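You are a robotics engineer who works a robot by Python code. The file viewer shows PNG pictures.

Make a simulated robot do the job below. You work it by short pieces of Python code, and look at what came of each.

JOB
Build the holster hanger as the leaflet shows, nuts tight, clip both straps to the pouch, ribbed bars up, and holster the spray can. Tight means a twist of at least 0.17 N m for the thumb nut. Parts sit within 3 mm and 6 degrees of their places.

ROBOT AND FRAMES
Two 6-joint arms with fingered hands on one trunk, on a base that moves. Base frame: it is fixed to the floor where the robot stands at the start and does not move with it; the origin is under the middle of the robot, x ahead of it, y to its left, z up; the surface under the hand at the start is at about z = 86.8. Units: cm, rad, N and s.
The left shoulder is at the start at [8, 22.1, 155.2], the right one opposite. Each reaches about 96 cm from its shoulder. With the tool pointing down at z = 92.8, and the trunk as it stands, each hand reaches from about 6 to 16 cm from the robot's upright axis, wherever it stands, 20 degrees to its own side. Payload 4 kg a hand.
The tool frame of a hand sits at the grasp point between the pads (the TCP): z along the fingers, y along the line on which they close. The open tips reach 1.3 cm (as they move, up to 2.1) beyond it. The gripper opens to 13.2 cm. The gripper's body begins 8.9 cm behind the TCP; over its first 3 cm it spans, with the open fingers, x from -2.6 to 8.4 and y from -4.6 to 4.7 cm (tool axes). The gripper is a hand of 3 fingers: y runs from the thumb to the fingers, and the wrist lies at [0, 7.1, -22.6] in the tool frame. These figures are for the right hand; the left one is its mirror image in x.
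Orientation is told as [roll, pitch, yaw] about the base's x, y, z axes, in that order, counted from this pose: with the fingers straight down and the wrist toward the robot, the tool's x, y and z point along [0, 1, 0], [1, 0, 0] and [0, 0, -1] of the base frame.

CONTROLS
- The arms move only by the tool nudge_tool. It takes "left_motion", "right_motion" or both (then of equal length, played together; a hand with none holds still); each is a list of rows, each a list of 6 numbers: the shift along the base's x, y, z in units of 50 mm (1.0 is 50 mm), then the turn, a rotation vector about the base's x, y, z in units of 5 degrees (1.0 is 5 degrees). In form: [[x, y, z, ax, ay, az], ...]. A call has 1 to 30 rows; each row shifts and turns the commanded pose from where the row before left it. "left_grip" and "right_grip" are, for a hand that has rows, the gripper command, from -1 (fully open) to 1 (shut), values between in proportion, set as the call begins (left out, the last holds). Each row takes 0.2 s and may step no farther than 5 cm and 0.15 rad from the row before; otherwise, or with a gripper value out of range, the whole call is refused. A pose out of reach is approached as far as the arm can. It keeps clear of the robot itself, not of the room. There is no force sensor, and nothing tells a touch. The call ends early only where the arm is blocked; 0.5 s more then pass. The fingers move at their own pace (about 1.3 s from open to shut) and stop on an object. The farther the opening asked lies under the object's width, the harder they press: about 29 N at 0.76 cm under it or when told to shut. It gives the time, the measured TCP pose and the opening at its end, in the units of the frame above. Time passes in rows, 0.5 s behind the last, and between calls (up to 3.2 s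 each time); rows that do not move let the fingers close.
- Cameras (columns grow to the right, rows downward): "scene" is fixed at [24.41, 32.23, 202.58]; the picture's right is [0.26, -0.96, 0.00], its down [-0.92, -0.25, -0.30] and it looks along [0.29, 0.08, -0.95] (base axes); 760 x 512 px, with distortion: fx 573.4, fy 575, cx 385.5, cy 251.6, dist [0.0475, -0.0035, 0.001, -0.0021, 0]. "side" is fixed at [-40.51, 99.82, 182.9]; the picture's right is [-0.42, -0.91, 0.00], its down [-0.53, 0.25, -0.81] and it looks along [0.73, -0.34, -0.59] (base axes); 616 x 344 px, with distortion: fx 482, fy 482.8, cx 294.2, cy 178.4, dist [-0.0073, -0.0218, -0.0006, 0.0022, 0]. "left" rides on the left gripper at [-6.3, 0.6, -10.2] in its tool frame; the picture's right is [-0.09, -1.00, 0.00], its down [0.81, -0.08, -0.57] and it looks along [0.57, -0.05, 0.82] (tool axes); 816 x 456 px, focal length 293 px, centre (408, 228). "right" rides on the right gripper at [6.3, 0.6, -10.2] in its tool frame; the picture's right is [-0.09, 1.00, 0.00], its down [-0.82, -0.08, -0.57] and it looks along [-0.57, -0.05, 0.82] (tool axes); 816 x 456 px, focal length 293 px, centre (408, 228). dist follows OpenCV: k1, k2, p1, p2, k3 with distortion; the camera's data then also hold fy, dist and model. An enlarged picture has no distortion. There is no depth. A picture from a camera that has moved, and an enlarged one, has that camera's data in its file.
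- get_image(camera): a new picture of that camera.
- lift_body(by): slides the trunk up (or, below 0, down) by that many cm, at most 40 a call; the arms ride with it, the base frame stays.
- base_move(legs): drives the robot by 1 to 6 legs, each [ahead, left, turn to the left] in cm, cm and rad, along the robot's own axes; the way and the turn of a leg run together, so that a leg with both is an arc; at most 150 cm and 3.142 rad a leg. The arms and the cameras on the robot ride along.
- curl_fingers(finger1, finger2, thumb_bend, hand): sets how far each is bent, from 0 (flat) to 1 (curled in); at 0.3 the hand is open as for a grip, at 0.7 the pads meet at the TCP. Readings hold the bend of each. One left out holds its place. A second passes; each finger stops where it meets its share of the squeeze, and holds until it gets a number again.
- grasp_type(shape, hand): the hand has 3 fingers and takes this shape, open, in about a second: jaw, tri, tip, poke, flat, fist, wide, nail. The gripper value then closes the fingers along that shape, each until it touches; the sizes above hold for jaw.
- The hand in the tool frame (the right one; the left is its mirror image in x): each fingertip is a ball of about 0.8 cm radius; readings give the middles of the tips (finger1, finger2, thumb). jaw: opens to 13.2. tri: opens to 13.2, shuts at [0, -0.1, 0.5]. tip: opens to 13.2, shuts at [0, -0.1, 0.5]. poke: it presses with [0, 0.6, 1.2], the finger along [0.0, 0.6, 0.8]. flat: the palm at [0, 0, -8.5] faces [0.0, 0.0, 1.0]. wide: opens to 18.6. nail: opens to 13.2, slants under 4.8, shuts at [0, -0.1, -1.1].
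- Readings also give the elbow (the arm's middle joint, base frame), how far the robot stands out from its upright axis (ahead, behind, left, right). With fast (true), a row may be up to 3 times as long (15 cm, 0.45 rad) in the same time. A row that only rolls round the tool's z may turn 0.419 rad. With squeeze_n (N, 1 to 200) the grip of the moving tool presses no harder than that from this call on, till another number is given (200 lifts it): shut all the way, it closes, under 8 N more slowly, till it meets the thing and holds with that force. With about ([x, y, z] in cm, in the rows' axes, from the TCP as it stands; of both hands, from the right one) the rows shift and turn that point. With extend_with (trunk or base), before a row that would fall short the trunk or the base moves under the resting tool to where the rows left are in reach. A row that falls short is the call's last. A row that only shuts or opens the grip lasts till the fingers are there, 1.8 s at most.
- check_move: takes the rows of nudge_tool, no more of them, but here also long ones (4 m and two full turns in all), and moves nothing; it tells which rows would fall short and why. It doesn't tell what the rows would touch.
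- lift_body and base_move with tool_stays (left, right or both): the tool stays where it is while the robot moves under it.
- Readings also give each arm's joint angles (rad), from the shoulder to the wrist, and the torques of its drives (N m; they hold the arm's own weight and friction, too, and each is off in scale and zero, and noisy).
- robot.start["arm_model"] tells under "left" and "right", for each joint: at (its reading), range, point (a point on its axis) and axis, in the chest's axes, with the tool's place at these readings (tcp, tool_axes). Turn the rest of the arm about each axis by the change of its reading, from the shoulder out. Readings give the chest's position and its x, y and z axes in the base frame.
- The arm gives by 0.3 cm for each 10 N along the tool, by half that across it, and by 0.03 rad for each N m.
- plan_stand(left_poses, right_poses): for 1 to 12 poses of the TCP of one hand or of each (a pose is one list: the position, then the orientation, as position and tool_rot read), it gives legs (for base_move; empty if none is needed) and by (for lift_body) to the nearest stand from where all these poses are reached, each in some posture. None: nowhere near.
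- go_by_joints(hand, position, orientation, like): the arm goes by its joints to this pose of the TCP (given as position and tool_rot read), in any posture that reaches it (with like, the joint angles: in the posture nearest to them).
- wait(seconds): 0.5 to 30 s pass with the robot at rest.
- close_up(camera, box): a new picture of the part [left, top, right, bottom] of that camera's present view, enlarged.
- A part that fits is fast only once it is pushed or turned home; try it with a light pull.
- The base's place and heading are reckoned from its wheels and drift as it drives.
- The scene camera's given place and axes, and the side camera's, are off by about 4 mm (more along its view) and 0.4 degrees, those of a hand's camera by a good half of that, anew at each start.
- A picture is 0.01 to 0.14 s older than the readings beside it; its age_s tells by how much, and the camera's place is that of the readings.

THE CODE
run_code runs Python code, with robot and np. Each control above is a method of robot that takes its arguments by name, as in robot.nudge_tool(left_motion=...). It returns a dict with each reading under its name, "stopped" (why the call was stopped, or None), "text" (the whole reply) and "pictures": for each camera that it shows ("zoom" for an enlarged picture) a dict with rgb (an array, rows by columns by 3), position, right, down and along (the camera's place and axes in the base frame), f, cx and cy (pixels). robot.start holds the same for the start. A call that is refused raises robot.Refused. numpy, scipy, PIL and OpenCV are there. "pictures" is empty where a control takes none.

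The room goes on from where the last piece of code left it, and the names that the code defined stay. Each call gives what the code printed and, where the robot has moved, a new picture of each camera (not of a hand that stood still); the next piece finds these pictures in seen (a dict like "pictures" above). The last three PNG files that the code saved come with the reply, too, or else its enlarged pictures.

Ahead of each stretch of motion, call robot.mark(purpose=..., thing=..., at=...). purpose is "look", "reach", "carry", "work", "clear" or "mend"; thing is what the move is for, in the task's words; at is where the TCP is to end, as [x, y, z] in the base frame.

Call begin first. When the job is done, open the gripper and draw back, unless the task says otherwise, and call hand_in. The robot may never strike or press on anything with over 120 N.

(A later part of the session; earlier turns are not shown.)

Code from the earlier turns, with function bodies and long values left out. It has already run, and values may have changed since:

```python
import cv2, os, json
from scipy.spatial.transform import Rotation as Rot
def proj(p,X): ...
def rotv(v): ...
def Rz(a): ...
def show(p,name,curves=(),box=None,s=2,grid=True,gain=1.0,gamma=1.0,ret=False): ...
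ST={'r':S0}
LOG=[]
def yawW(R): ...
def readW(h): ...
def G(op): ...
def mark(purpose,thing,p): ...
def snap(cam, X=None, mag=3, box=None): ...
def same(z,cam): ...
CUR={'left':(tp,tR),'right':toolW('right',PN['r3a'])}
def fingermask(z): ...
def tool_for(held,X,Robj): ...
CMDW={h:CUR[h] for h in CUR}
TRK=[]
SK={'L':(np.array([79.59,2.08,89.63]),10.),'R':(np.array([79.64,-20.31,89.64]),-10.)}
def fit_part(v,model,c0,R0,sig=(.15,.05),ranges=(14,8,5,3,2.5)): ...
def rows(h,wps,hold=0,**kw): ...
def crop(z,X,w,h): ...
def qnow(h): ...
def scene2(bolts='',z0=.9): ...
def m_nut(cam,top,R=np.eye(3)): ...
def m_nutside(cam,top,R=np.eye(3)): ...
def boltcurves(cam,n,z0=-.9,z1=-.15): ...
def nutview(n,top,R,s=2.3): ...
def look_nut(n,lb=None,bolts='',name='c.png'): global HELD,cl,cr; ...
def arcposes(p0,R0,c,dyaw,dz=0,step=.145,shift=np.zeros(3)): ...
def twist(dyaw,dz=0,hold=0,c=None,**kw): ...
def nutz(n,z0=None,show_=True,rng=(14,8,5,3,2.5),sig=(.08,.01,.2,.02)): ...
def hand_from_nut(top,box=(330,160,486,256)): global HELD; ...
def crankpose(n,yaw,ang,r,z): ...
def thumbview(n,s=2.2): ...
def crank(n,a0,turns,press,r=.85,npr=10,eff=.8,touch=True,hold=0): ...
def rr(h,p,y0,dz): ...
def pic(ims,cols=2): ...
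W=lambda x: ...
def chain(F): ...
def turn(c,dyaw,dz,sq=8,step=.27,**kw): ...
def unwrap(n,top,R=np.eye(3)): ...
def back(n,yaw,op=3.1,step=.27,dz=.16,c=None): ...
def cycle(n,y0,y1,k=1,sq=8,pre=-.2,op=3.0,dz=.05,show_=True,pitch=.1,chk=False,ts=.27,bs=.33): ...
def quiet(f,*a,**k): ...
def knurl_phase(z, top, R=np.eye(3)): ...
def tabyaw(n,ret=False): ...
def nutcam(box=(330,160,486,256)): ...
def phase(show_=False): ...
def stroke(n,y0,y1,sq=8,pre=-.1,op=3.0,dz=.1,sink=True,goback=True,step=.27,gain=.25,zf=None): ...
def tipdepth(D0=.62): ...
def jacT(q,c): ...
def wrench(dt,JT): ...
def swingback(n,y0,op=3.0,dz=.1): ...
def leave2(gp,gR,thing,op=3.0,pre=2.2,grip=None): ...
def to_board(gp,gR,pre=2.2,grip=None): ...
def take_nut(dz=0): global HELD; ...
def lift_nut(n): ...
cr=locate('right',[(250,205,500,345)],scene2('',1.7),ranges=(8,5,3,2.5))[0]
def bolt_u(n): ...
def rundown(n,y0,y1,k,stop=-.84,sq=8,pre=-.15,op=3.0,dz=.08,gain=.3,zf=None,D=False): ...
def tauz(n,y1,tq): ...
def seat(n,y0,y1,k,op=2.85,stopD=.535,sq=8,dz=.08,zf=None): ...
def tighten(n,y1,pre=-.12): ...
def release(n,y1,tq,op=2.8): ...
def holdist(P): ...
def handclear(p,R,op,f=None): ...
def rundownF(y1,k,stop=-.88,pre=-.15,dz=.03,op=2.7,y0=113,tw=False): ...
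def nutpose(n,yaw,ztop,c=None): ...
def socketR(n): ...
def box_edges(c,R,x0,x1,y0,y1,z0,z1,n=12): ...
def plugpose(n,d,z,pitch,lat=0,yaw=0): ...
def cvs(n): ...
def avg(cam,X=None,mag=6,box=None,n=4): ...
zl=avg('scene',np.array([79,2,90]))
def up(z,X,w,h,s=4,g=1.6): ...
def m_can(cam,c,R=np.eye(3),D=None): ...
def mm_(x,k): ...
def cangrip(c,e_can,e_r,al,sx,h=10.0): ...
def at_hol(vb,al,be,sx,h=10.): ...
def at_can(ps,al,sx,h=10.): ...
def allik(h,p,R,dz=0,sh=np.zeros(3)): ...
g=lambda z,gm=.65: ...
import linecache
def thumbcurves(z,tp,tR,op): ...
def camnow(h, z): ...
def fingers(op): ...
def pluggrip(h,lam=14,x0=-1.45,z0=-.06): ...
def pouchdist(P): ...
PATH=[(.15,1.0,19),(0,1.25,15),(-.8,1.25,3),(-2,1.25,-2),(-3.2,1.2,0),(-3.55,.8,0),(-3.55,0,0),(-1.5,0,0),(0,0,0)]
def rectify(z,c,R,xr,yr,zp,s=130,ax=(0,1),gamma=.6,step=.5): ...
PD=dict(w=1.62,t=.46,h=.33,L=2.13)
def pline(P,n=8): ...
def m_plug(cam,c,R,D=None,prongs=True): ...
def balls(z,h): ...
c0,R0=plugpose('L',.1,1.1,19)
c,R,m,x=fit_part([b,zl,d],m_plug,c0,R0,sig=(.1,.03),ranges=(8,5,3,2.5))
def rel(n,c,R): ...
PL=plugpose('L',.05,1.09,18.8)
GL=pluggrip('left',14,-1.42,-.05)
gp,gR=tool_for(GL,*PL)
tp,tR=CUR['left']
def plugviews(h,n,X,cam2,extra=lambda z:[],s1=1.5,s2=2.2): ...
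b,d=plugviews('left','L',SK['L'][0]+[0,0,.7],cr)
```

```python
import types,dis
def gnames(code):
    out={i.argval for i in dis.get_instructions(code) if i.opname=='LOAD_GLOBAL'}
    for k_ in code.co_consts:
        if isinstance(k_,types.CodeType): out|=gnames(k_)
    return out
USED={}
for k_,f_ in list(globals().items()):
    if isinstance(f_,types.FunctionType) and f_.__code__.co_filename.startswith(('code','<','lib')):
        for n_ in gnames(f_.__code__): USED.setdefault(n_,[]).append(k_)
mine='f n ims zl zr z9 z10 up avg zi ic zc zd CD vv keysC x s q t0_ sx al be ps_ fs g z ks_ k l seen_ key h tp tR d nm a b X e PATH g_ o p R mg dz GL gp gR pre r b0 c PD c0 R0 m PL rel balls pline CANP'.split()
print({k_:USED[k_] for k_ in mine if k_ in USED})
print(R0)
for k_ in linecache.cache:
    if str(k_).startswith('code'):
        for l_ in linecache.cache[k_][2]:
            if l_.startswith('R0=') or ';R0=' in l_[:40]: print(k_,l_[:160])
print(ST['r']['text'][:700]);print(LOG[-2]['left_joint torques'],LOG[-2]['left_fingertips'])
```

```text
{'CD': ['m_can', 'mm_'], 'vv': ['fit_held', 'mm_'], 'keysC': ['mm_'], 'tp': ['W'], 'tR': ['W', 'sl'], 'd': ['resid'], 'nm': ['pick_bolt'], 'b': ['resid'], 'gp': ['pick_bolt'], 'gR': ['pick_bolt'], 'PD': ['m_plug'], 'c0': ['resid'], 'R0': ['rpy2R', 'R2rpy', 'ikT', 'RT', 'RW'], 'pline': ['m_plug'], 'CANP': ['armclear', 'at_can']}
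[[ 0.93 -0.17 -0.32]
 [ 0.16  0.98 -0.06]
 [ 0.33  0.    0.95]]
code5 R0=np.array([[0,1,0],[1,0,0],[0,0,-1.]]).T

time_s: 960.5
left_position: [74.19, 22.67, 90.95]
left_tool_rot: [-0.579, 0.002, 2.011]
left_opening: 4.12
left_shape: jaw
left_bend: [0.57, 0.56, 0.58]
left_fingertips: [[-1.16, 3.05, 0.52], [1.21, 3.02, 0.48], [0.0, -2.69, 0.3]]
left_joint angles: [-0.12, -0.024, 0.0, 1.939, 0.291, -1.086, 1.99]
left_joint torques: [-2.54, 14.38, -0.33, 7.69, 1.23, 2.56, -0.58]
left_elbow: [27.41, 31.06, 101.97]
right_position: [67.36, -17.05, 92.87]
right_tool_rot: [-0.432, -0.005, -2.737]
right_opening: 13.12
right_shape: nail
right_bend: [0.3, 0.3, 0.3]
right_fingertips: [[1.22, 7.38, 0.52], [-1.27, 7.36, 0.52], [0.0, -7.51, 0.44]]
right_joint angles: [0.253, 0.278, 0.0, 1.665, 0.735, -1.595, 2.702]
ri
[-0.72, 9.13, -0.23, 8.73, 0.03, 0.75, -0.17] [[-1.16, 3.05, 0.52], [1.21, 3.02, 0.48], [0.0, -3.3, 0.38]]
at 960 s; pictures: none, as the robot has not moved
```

```python
R0=np.array([[0,1,0],[1,0,0],[0,0,-1.]]).T
print(readW('left')[0],yawW(readW('left')[1]),CUR['left'][0],yawW(CUR['left'][1]),CMDW['left'][0],yawW(CMDW['left'][1]))
print(np.degrees(Rot.from_matrix(readW('left')[1]@CUR['left'][1].T).as_rotvec()),np.degrees(Rot.from_matrix(gR@CUR['left'][1].T).as_rotvec()))
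dtq=(np.array(ST['r']['left_joint torques'])-np.array(LOG[-2]['left_joint torques']))[[0,1,3,4,5,6]]
print(wrench(dtq,jacT(qnow('left'),CUR['left'][0])))
d=same(snap('right',SK['L'][0]+[0,0,.7],6),cr)
b=camnow('left',snap('left',box=[400,125,604,265]))
pic([show(b,None,[],s=1.5,grid=False,gamma=.6),show(d,None,m_plug(d,*PL)+balls(d,'left'),s=2.5,box=(250,110,700,456),grid=False,gamma=.6)],1)
```

```text
[77.57  1.91 90.95] 99.4358273629797 [78.07  1.86 90.62] 100.0 [77.92  0.92 90.51] 100.289298187924
[-0.05 -0.39 -0.56] [0. 0. 0.]
(array([ 10.92, -10.31,  -5.08,  -0.01,   0.01,   0.06]), array([0.57, 0.45, 0.62, 0.04, 0.04, 0.05]))
at 960 s; pictures: p81.png
```

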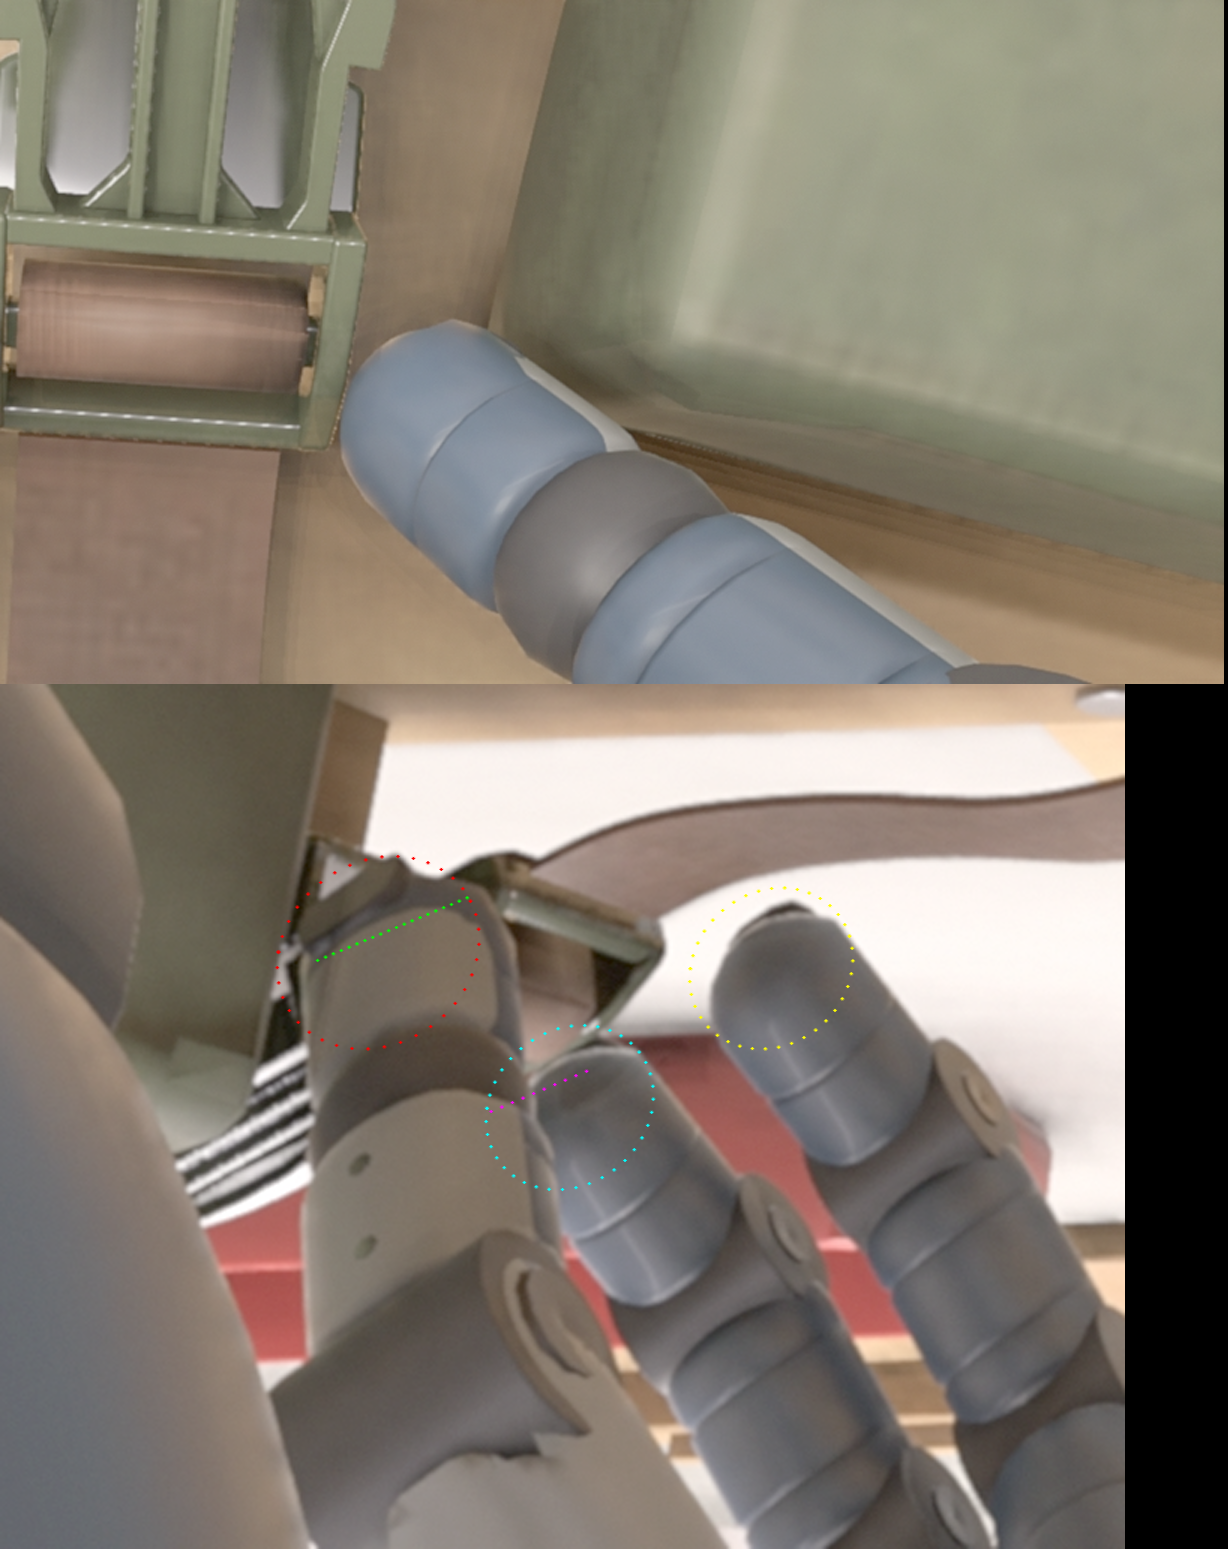

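```python
b=camnow('left',snap('left',box=[330,60,636,270]))
cA,RA,m,x=fit_part([b],m_plug,PL[0]+[.27,0,-.2],PL[1],sig=(.15,.004),ranges=(14,8,5,3,2.5))
sh_=PL[0]-cA;print('hand actual - CUR',sh_)
b2=dict(b);b2['position']=b['position']+sh_
I3=np.eye(3);O=np.array([79,-1.5,0.])
pic([rectify(b2,O,I3,(-2,4),(-3,2),zz_,110) for zz_ in(87.2,89.8,92.4)]+[rectify(zl,O,I3,(-2,4),(-3,2),zz_,110) for zz_ in(87.2,89.8,92.4)]+[rectify(d,np.array([79,0,90.]),I3,(-2,4),(-3.2,3),vv_,110,(0,2)) for vv_ in(-1.0,-1.7,-2.4)],3)
```

```text
fit ['80/120 med 0.67']
part at [79.9   2.03 90.64] rot [  1.6 -18.7  10.4] moved [-0.01 -0.06  0.12]
hand actual - CUR [-0.26  0.06  0.08]
at 960 s; pictures: p82.png
```

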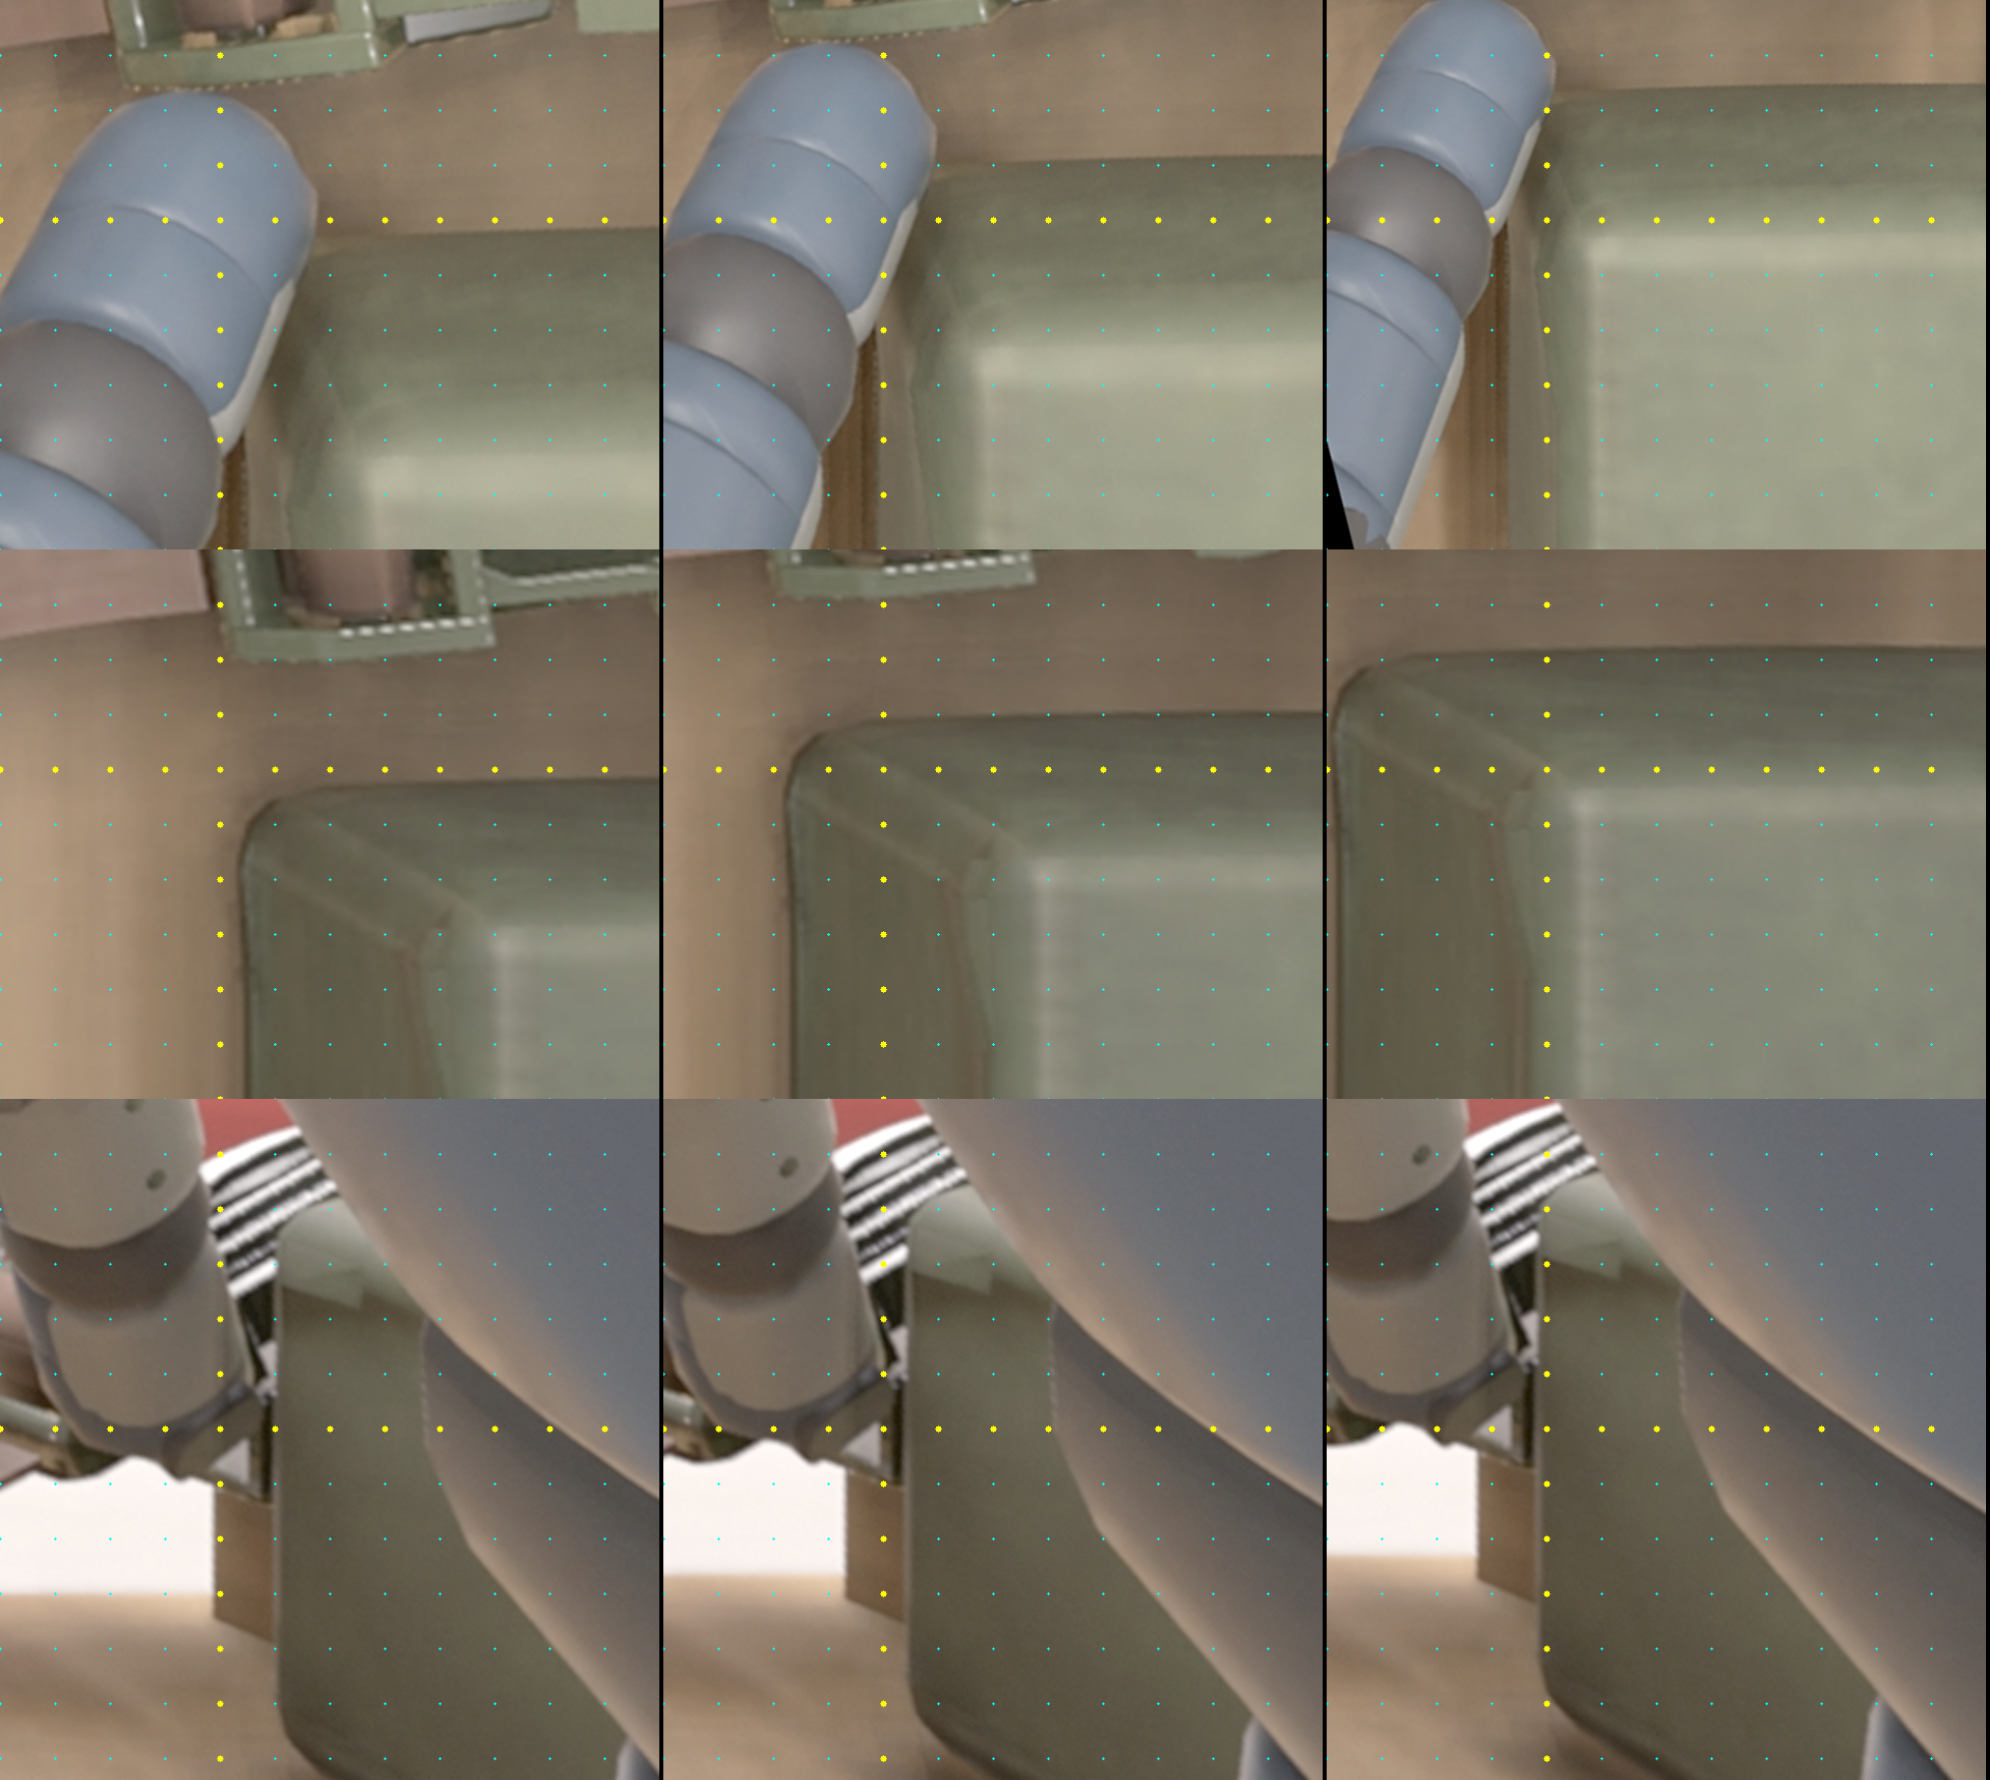

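```python
def pouchdist(P):
    q=np.abs(P-[82.9,-9.13,89.8])-np.array([4,7.75,2.6]);return np.linalg.norm(np.maximum(q,0),axis=1)+np.minimum(q.max(1),0)
lat=socketR('L')[:,1]
g2=gp+.6*lat;print(handclear(g2,gR,3.6,pouchdist),handclear(g2,gR,3.0,pouchdist))
mark('mend','left strap plug: free the thumb from the pouch corner',g2)
TQ0=np.array(LOG[-2]['left_joint torques'])
rows('left',[(gp+.35*lat-[.1,0,0],gR),(g2,gR)],hold=2,grip={'left':G(3.6)})
def force(h='left',t0=None):
    dtq=(np.array(ST['r'][h+'_joint torques'])-(TQ0 if t0 is None else t0))[[0,1,3,4,5,6]];return wrench(dtq,jacT(qnow(h),CUR[h][0]))[0]
print(force(),ST['r']['left_fingertips'])
b,d=plugviews('left','L',SK['L'][0]+[0,0,.7],cr)
pic([show(b,None,m_plug(b,*PL)+balls(b,'left'),s=1.5,grid=False,gamma=.6),show(d,None,m_plug(d,*PL)+balls(d,'left'),s=2.5,box=(300,110,700,380),grid=False,gamma=.6)],1)
```

```text
0.008414029683931457 0.21178374815775836
left at [77.93  2.31 90.77] yaw 99.6 off [-0.03 -0.14  0.15] [-0.17 -0.35 -0.39] open 3.56 t 961.5 chest z 139.43
[ 4.41 -2.64 -0.52 -0.01  0.02  0.02] [[-1.19, 2.65, 0.5], [1.21, 2.63, 0.54], [0.06, -2.56, 0.42]]
at 962 s; pictures: scene, left, side, p83.png
```

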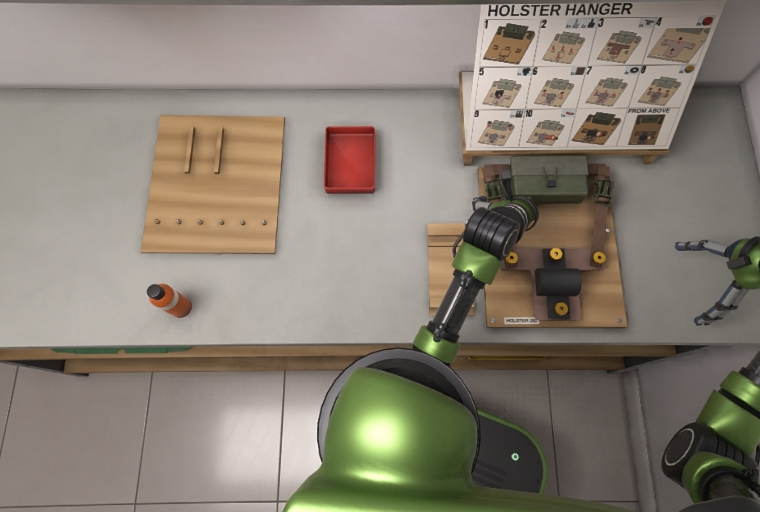

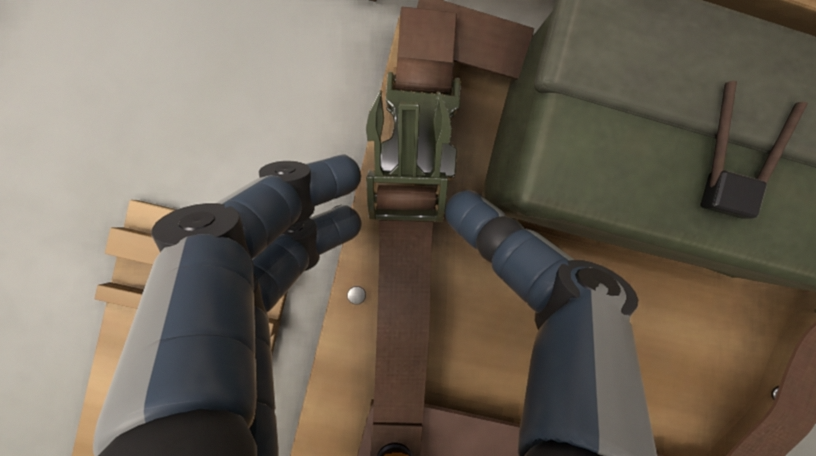

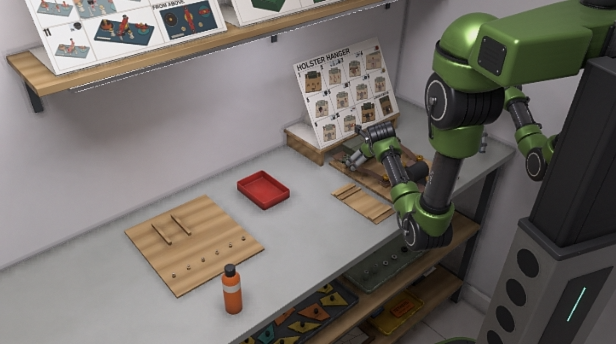

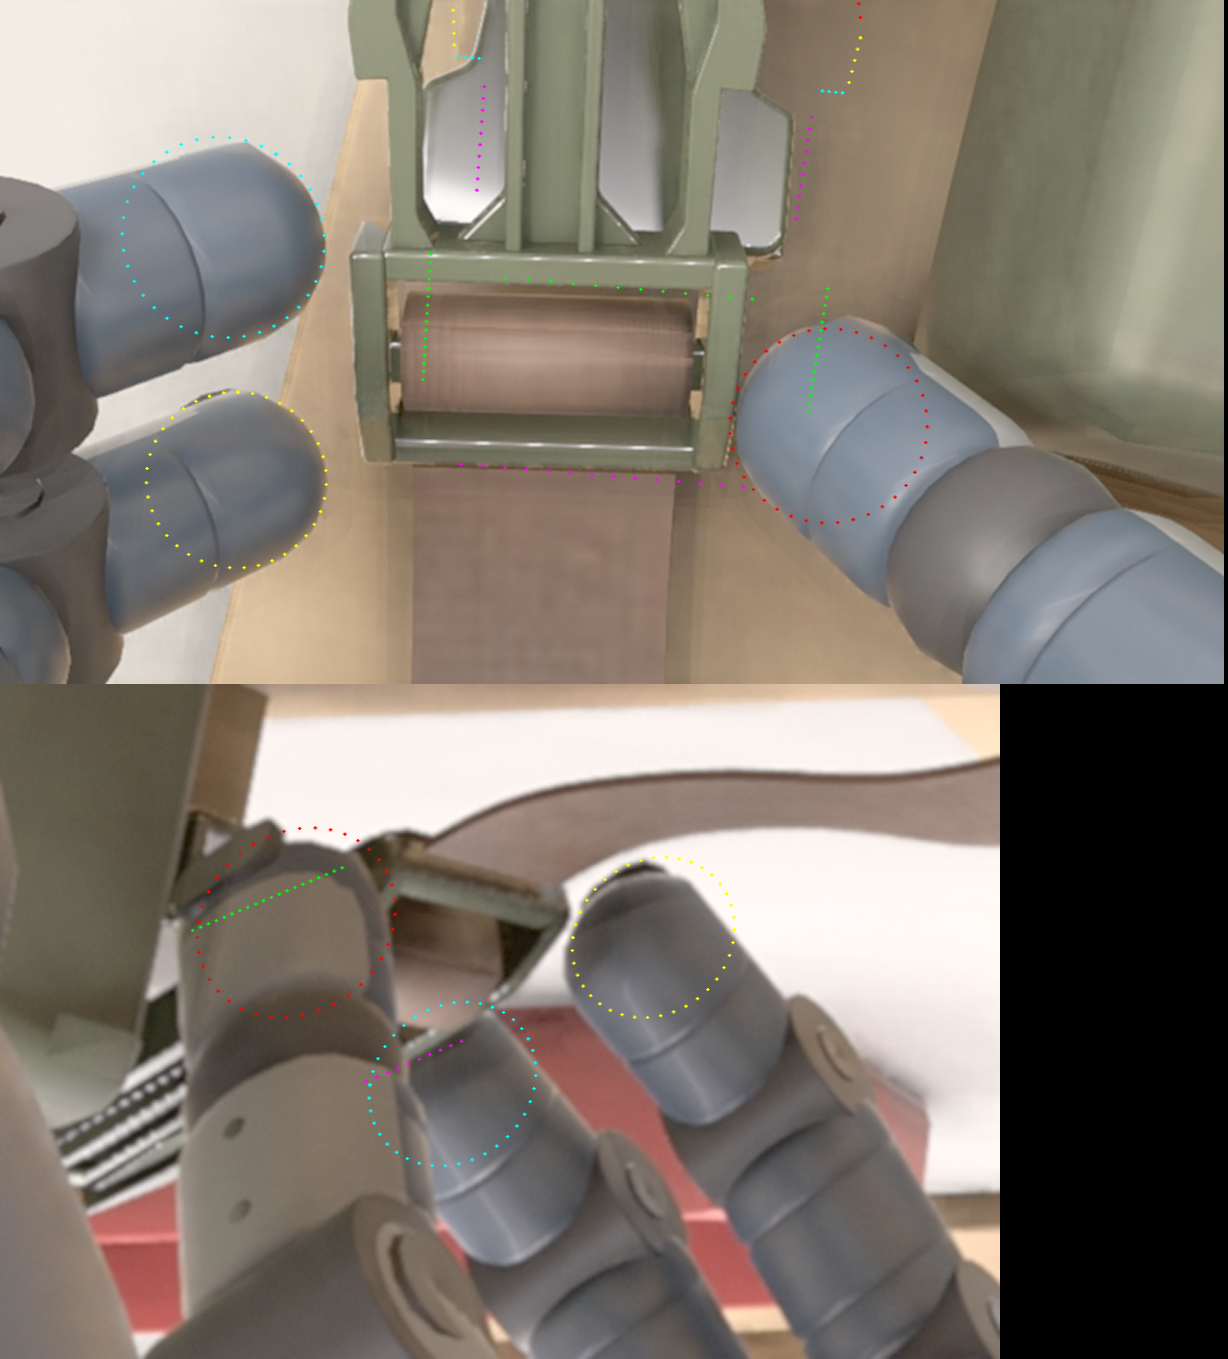

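```python
def m_plug(cam,c,R,D=None,prongs=True):
    D=D or PD;w,t,h,L=D['w'],D['t'],D['h'],D['L'];e=R.T@(cam['position']-c);cs=[]
    if abs(e[1])<.7*e[2]:
        for s in(1,-1):
            zs=lambda y,H:H if s*e[1]<y else -H
            cs+=[pline([(-1.35,s*w,zs(w,t-.05)),(-.1,s*w,zs(w,t-.05))],16)]
            if prongs:
                cs+=[pline([(.25,s*1.29,zs(1.29,h)),(1.2,s*1.29,zs(1.29,h))],10),pline([(1.33,s*1.33,h if e[0]>1.3 else -h),(1.33,s*1.52,h if e[0]>1.3 else -h)],6),pline([(1.38,s*1.54,zs(1.5,h)),(1.78,s*1.58,zs(1.5,h))],5),pline([(1.85,s*1.565,zs(1.5,h)),(2.43,s*1.39,zs(1.5,h))],6),pline([(2.48,s*1.365,zs(1.5,h)),(2.98,s*1.09,zs(1.5,h))],6)]
        cs+=[pline([(-.3,-1.2,t if e[0]>0 else -t),(-.3,1.2,t if e[0]>0 else -t)],12),pline([(-L,-1.5,-.0 if e[0]>-L else -.4),(-L,1.5,-.0 if e[0]>-L else -.4)],14)]
    else:
        s=np.sign(e[1]);cs+=[pline([(-L+.15,s*w,-t),(-.2,s*w,-t)],20),pline([(-1.3,-s*w,t-.02),(-.1,-s*w,t-.02)],10)]
    return [c+k@R.T for k in cs]
def plug_in_hand(h,c0_,R0_,sig=(.15,.03),ranges=(20,14,8,5,3,2.5)):
    b=camnow(h,snap(h,box=[290,65,530,235] if h=='left' else [286,65,526,235]))
    c,R,m,x=fit_part([b],m_plug,c0_,R0_,sig=sig,ranges=ranges);tp,tR=CUR[h]
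    print('tips in plug frame',[(R.T@(tp+tR@np.array(F_)-c)).round(2) for F_ in ST['r'][h+'_fingertips']])
    return b,c,R
b,c,R=plug_in_hand('left',PL[0]+.55*lat+[-.1,0,0],Rz(.03)@PL[1])
print(rel('L',c,R))
pic([show(b,None,m_plug(b,c,R),s=1.8,grid=False,gamma=.6)],1)
```

```text
fit ['91/124 med 0.56']
part at [79.45  2.73 90.66] rot [  2.7 -24.4  13.6] moved [ 0.    0.1  -0.06]
tips in plug frame [array([0.02, 2.65, 0.21]), array([-2.35,  2.76, -0.18]), array([-1.54, -2.48,  0.22])]
(array([-0.03,  0.66,  1.03]), array([ 3.83, 24.52, -0.25]))
at 962 s; pictures: p84.png
```

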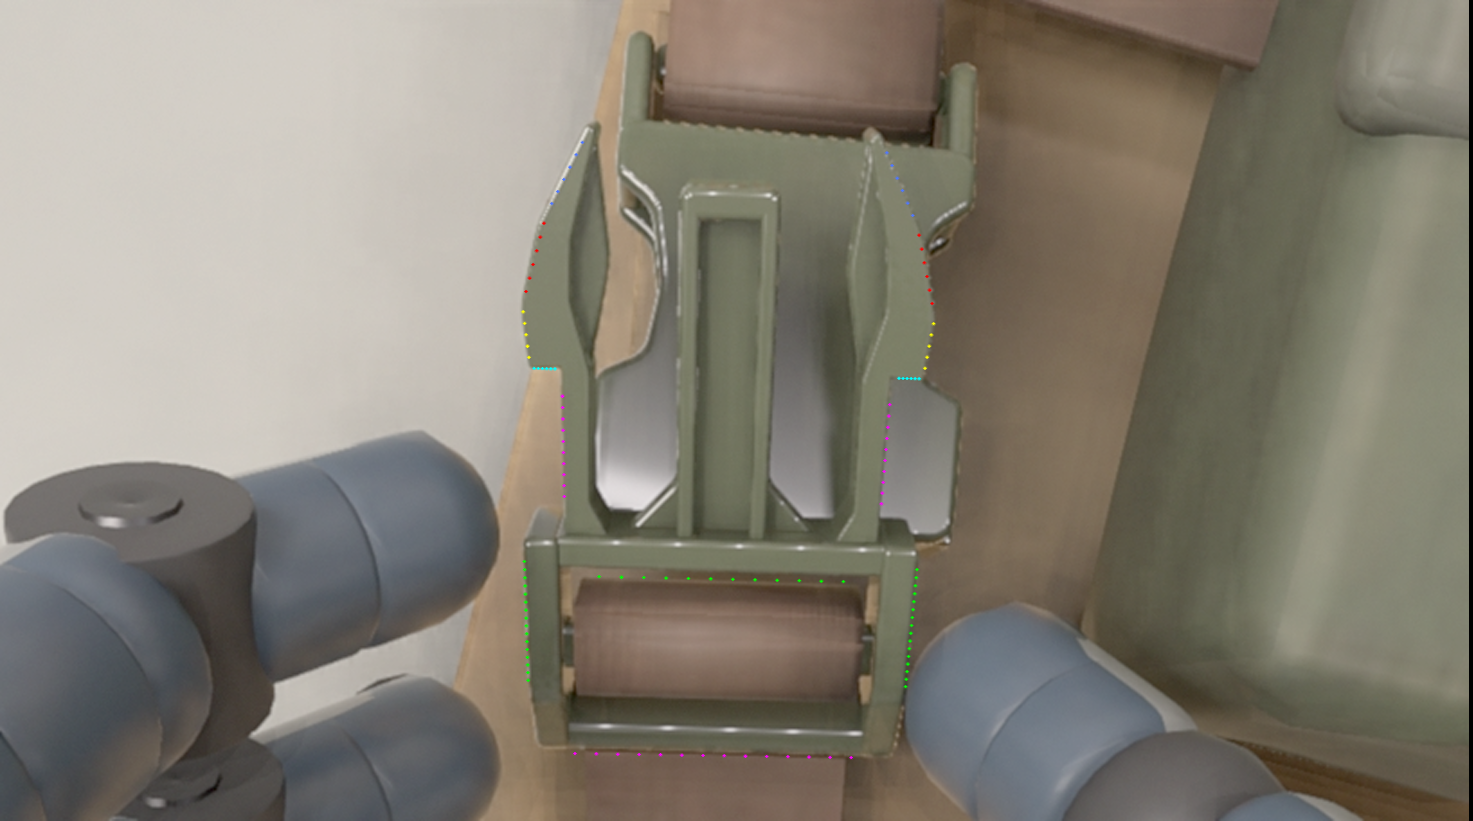

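```python
d=same(snap('right',SK['L'][0]+[-1,0,.7],6),cr)
tp,tR=CUR['left']
def plug_wire(c,R):
    w,t,L=1.62,.46,2.13;cs=[]
    for s in(1,-1): cs.append(pline([(0,s*w,t),(-1.4,s*w,t),(-L,s*w,0),(-L,s*w,-t),(0,s*w,-t),(0,s*w,t)],8))
    cs+=[pline([(-L,-w,0),(-L,w,0)],10),pline([(-L,-w,-t),(-L,w,-t)],10)]
    for s in(1,-1):
        for z_ in(.33,-.33): cs.append(pline([(0,s*1.29,z_),(1.33,s*1.29,z_),(1.33,s*1.54,z_),(1.78,s*1.58,z_),(2.43,s*1.39,z_),(3.06,s*1.03,z_)],5))
    return [c+k@R.T for k in cs]
pic([show(d,None,plug_wire(c,R)+balls(d,'left'),s=3.5,box=(250,130,620,380),grid=False,gamma=.55),show(d,None,[],s=3.5,box=(250,130,620,380),grid=False,gamma=.55)],1)
```

```text
at 962 s; pictures: p85.png
```

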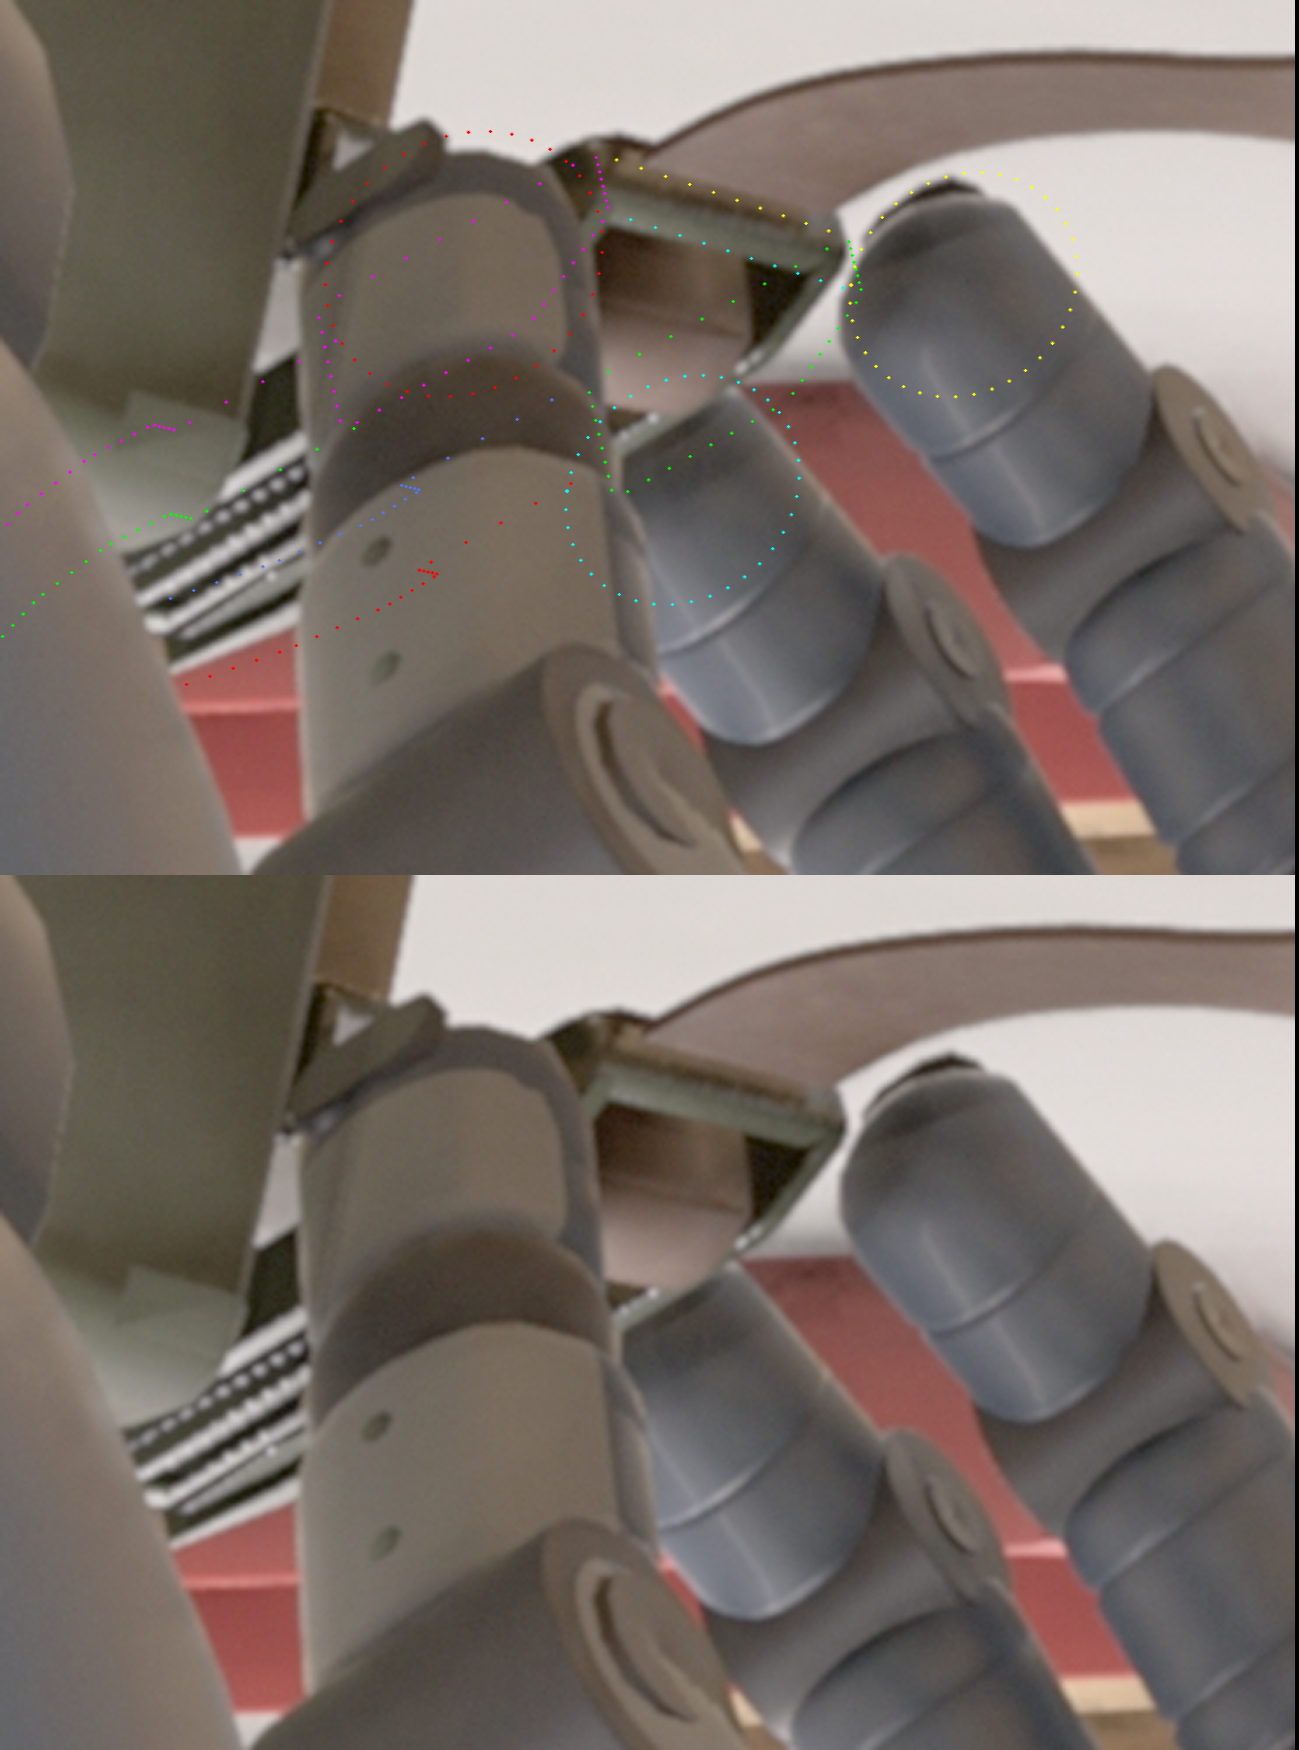

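```python
tp,tR=CUR['left'];fw_=socketR('L')[:,0];g3=tp+[0,0,-.4]+.07*fw_+.1*lat
mark('reach','left strap plug',g3)
rows('left',[(g3,tR)],hold=1)
b,c,R=plug_in_hand('left',c+[0,0,-.1],Rz(np.radians(13.8))@rotv(np.array([0,-np.radians(21),0])),sig=(.15,.015))
d=same(snap('right',SK['L'][0]+[-1,0,.7],6),cr);print(rel('L',c,R),force(),ST['r']['left_fingertips'])
pic([show(b,None,m_plug(b,c,R),s=1.3,grid=False,gamma=.6),show(d,None,plug_wire(c,R)+balls(d,'left'),s=3,box=(250,110,620,360),grid=False,gamma=.55)],1)
```

```text
left at [77.84  2.28 90.51] yaw 99.6 off [-0.18 -0.29  0.29] [-0.17 -0.35 -0.45] open 3.63 t 962.3 chest z 139.44
fit ['64/124 med 0.36']
part at [79.63  2.85 90.58] rot [  2.8 -24.5  13.3] moved [0.18 0.12 0.02]
tips in plug frame [array([-0.25,  2.67, -0.03]), array([-2.61,  2.77, -0.42]), array([-1.76, -2.58,  0.02])]
(array([0.18, 0.75, 0.95]), array([ 3.55, 24.61, -0.06])) [ 7.21 -3.54 -3.73 -0.01  0.01  0.08] [[-1.19, 2.65, 0.5], [1.21, 2.63, 0.54], [0.02, -2.67, 0.4]]
at 962 s; pictures: scene, left, side, p86.png
```

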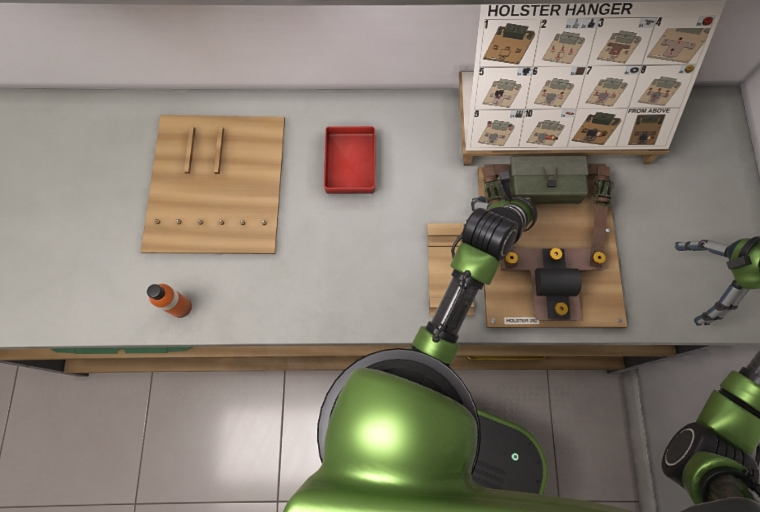

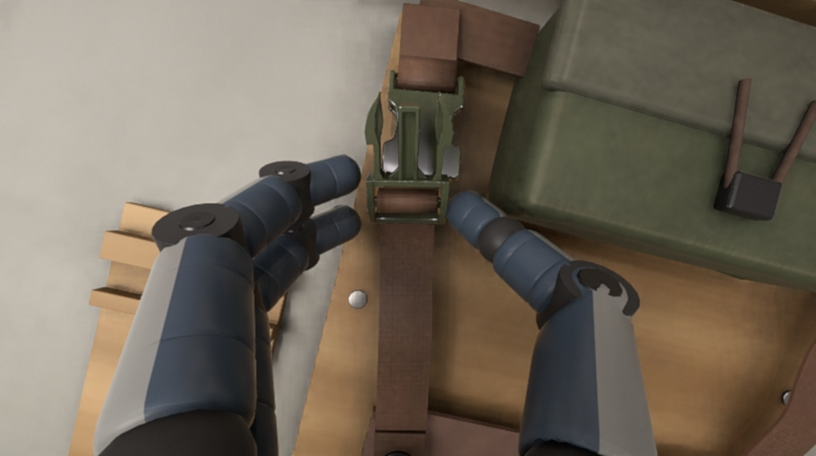

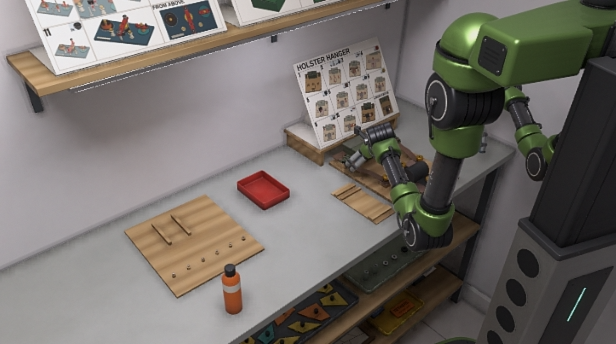

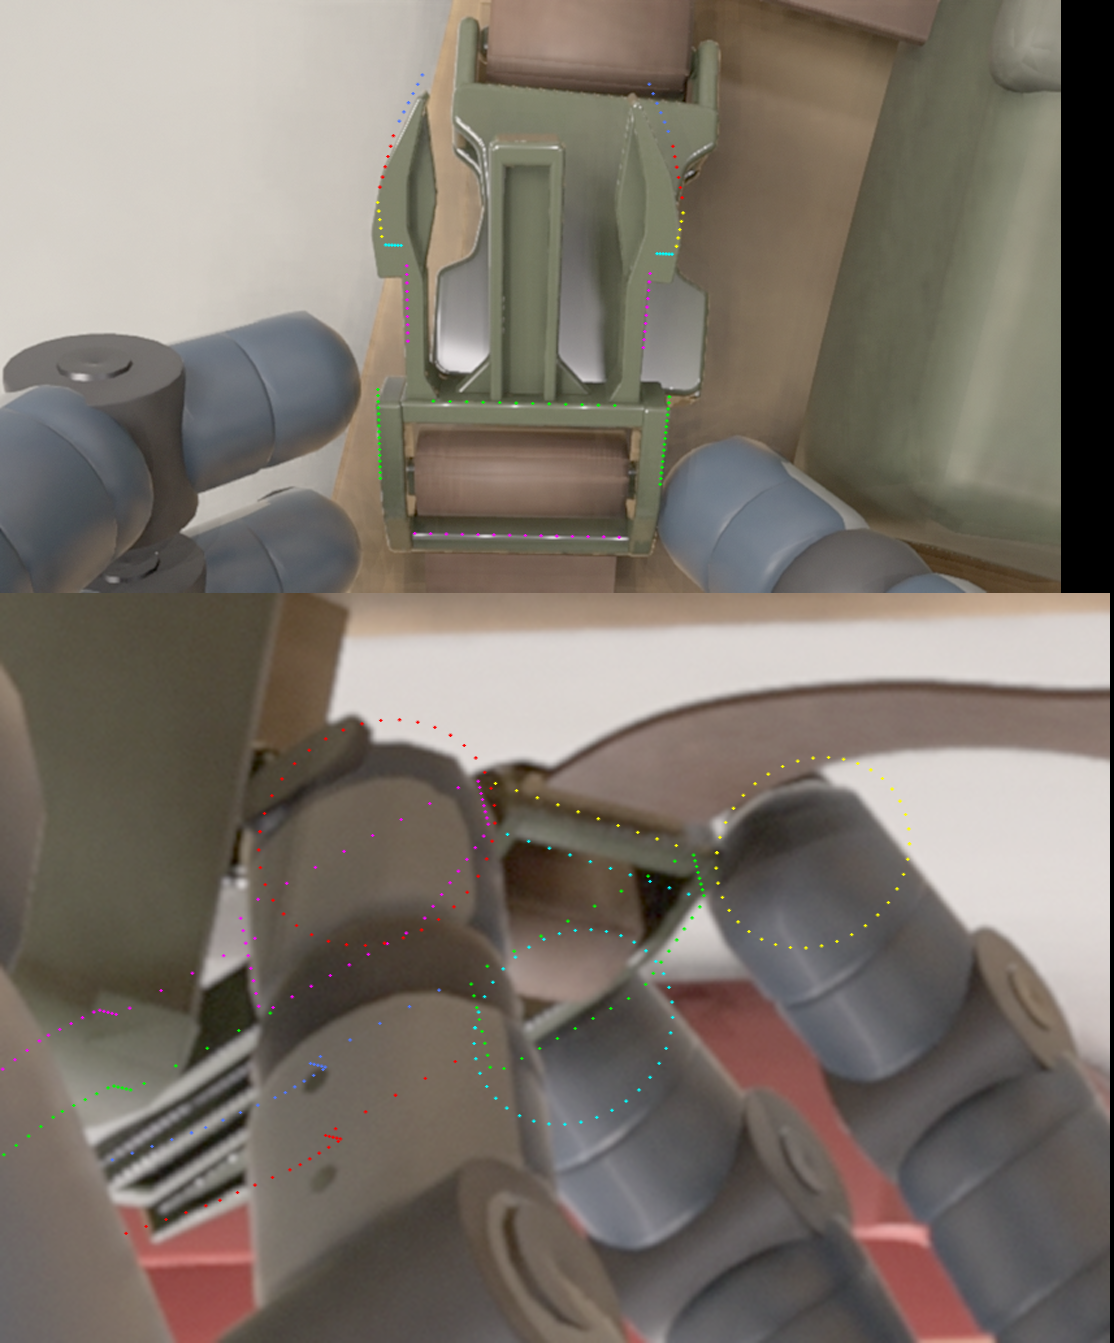

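```python
def m_sock(cam,n,front=True):
    c,R=SK[n][0],socketR(n);cs=[]
    e=R.T@(cam['position']-c)
    for s in(1,-1):
        zz_=.47 if s*e[1]<1.62 else -.47
        cs+=[pline([(.2,s*1.62,zz_),(.95,s*1.62,zz_)],8),pline([(3.1,s*1.62,zz_),(4.0,s*1.62,zz_*.6)],8)]
    cs+=[pline([(3.42,-1.3,.5),(3.42,1.3,.5)],16)]
    if front: cs+=[pline([(0,-1.5,.5),(0,1.5,.5)],16)]
    return [c+k@R.T for k in cs]
b=camnow('left',snap('left',box=[290,50,560,240]));w_=camnow('left',snap('left',box=[200,130,700,456]));w_['mask']=fingermask(w_)
pic([show(b,None,m_sock(b,'L'),s=1.8,grid=False,gamma=.6),show(w_,None,scene2('',1.7)(w_),s=1.5,grid=False,gamma=.6)],1)
```

```text
at 962 s; pictures: p87.png
```

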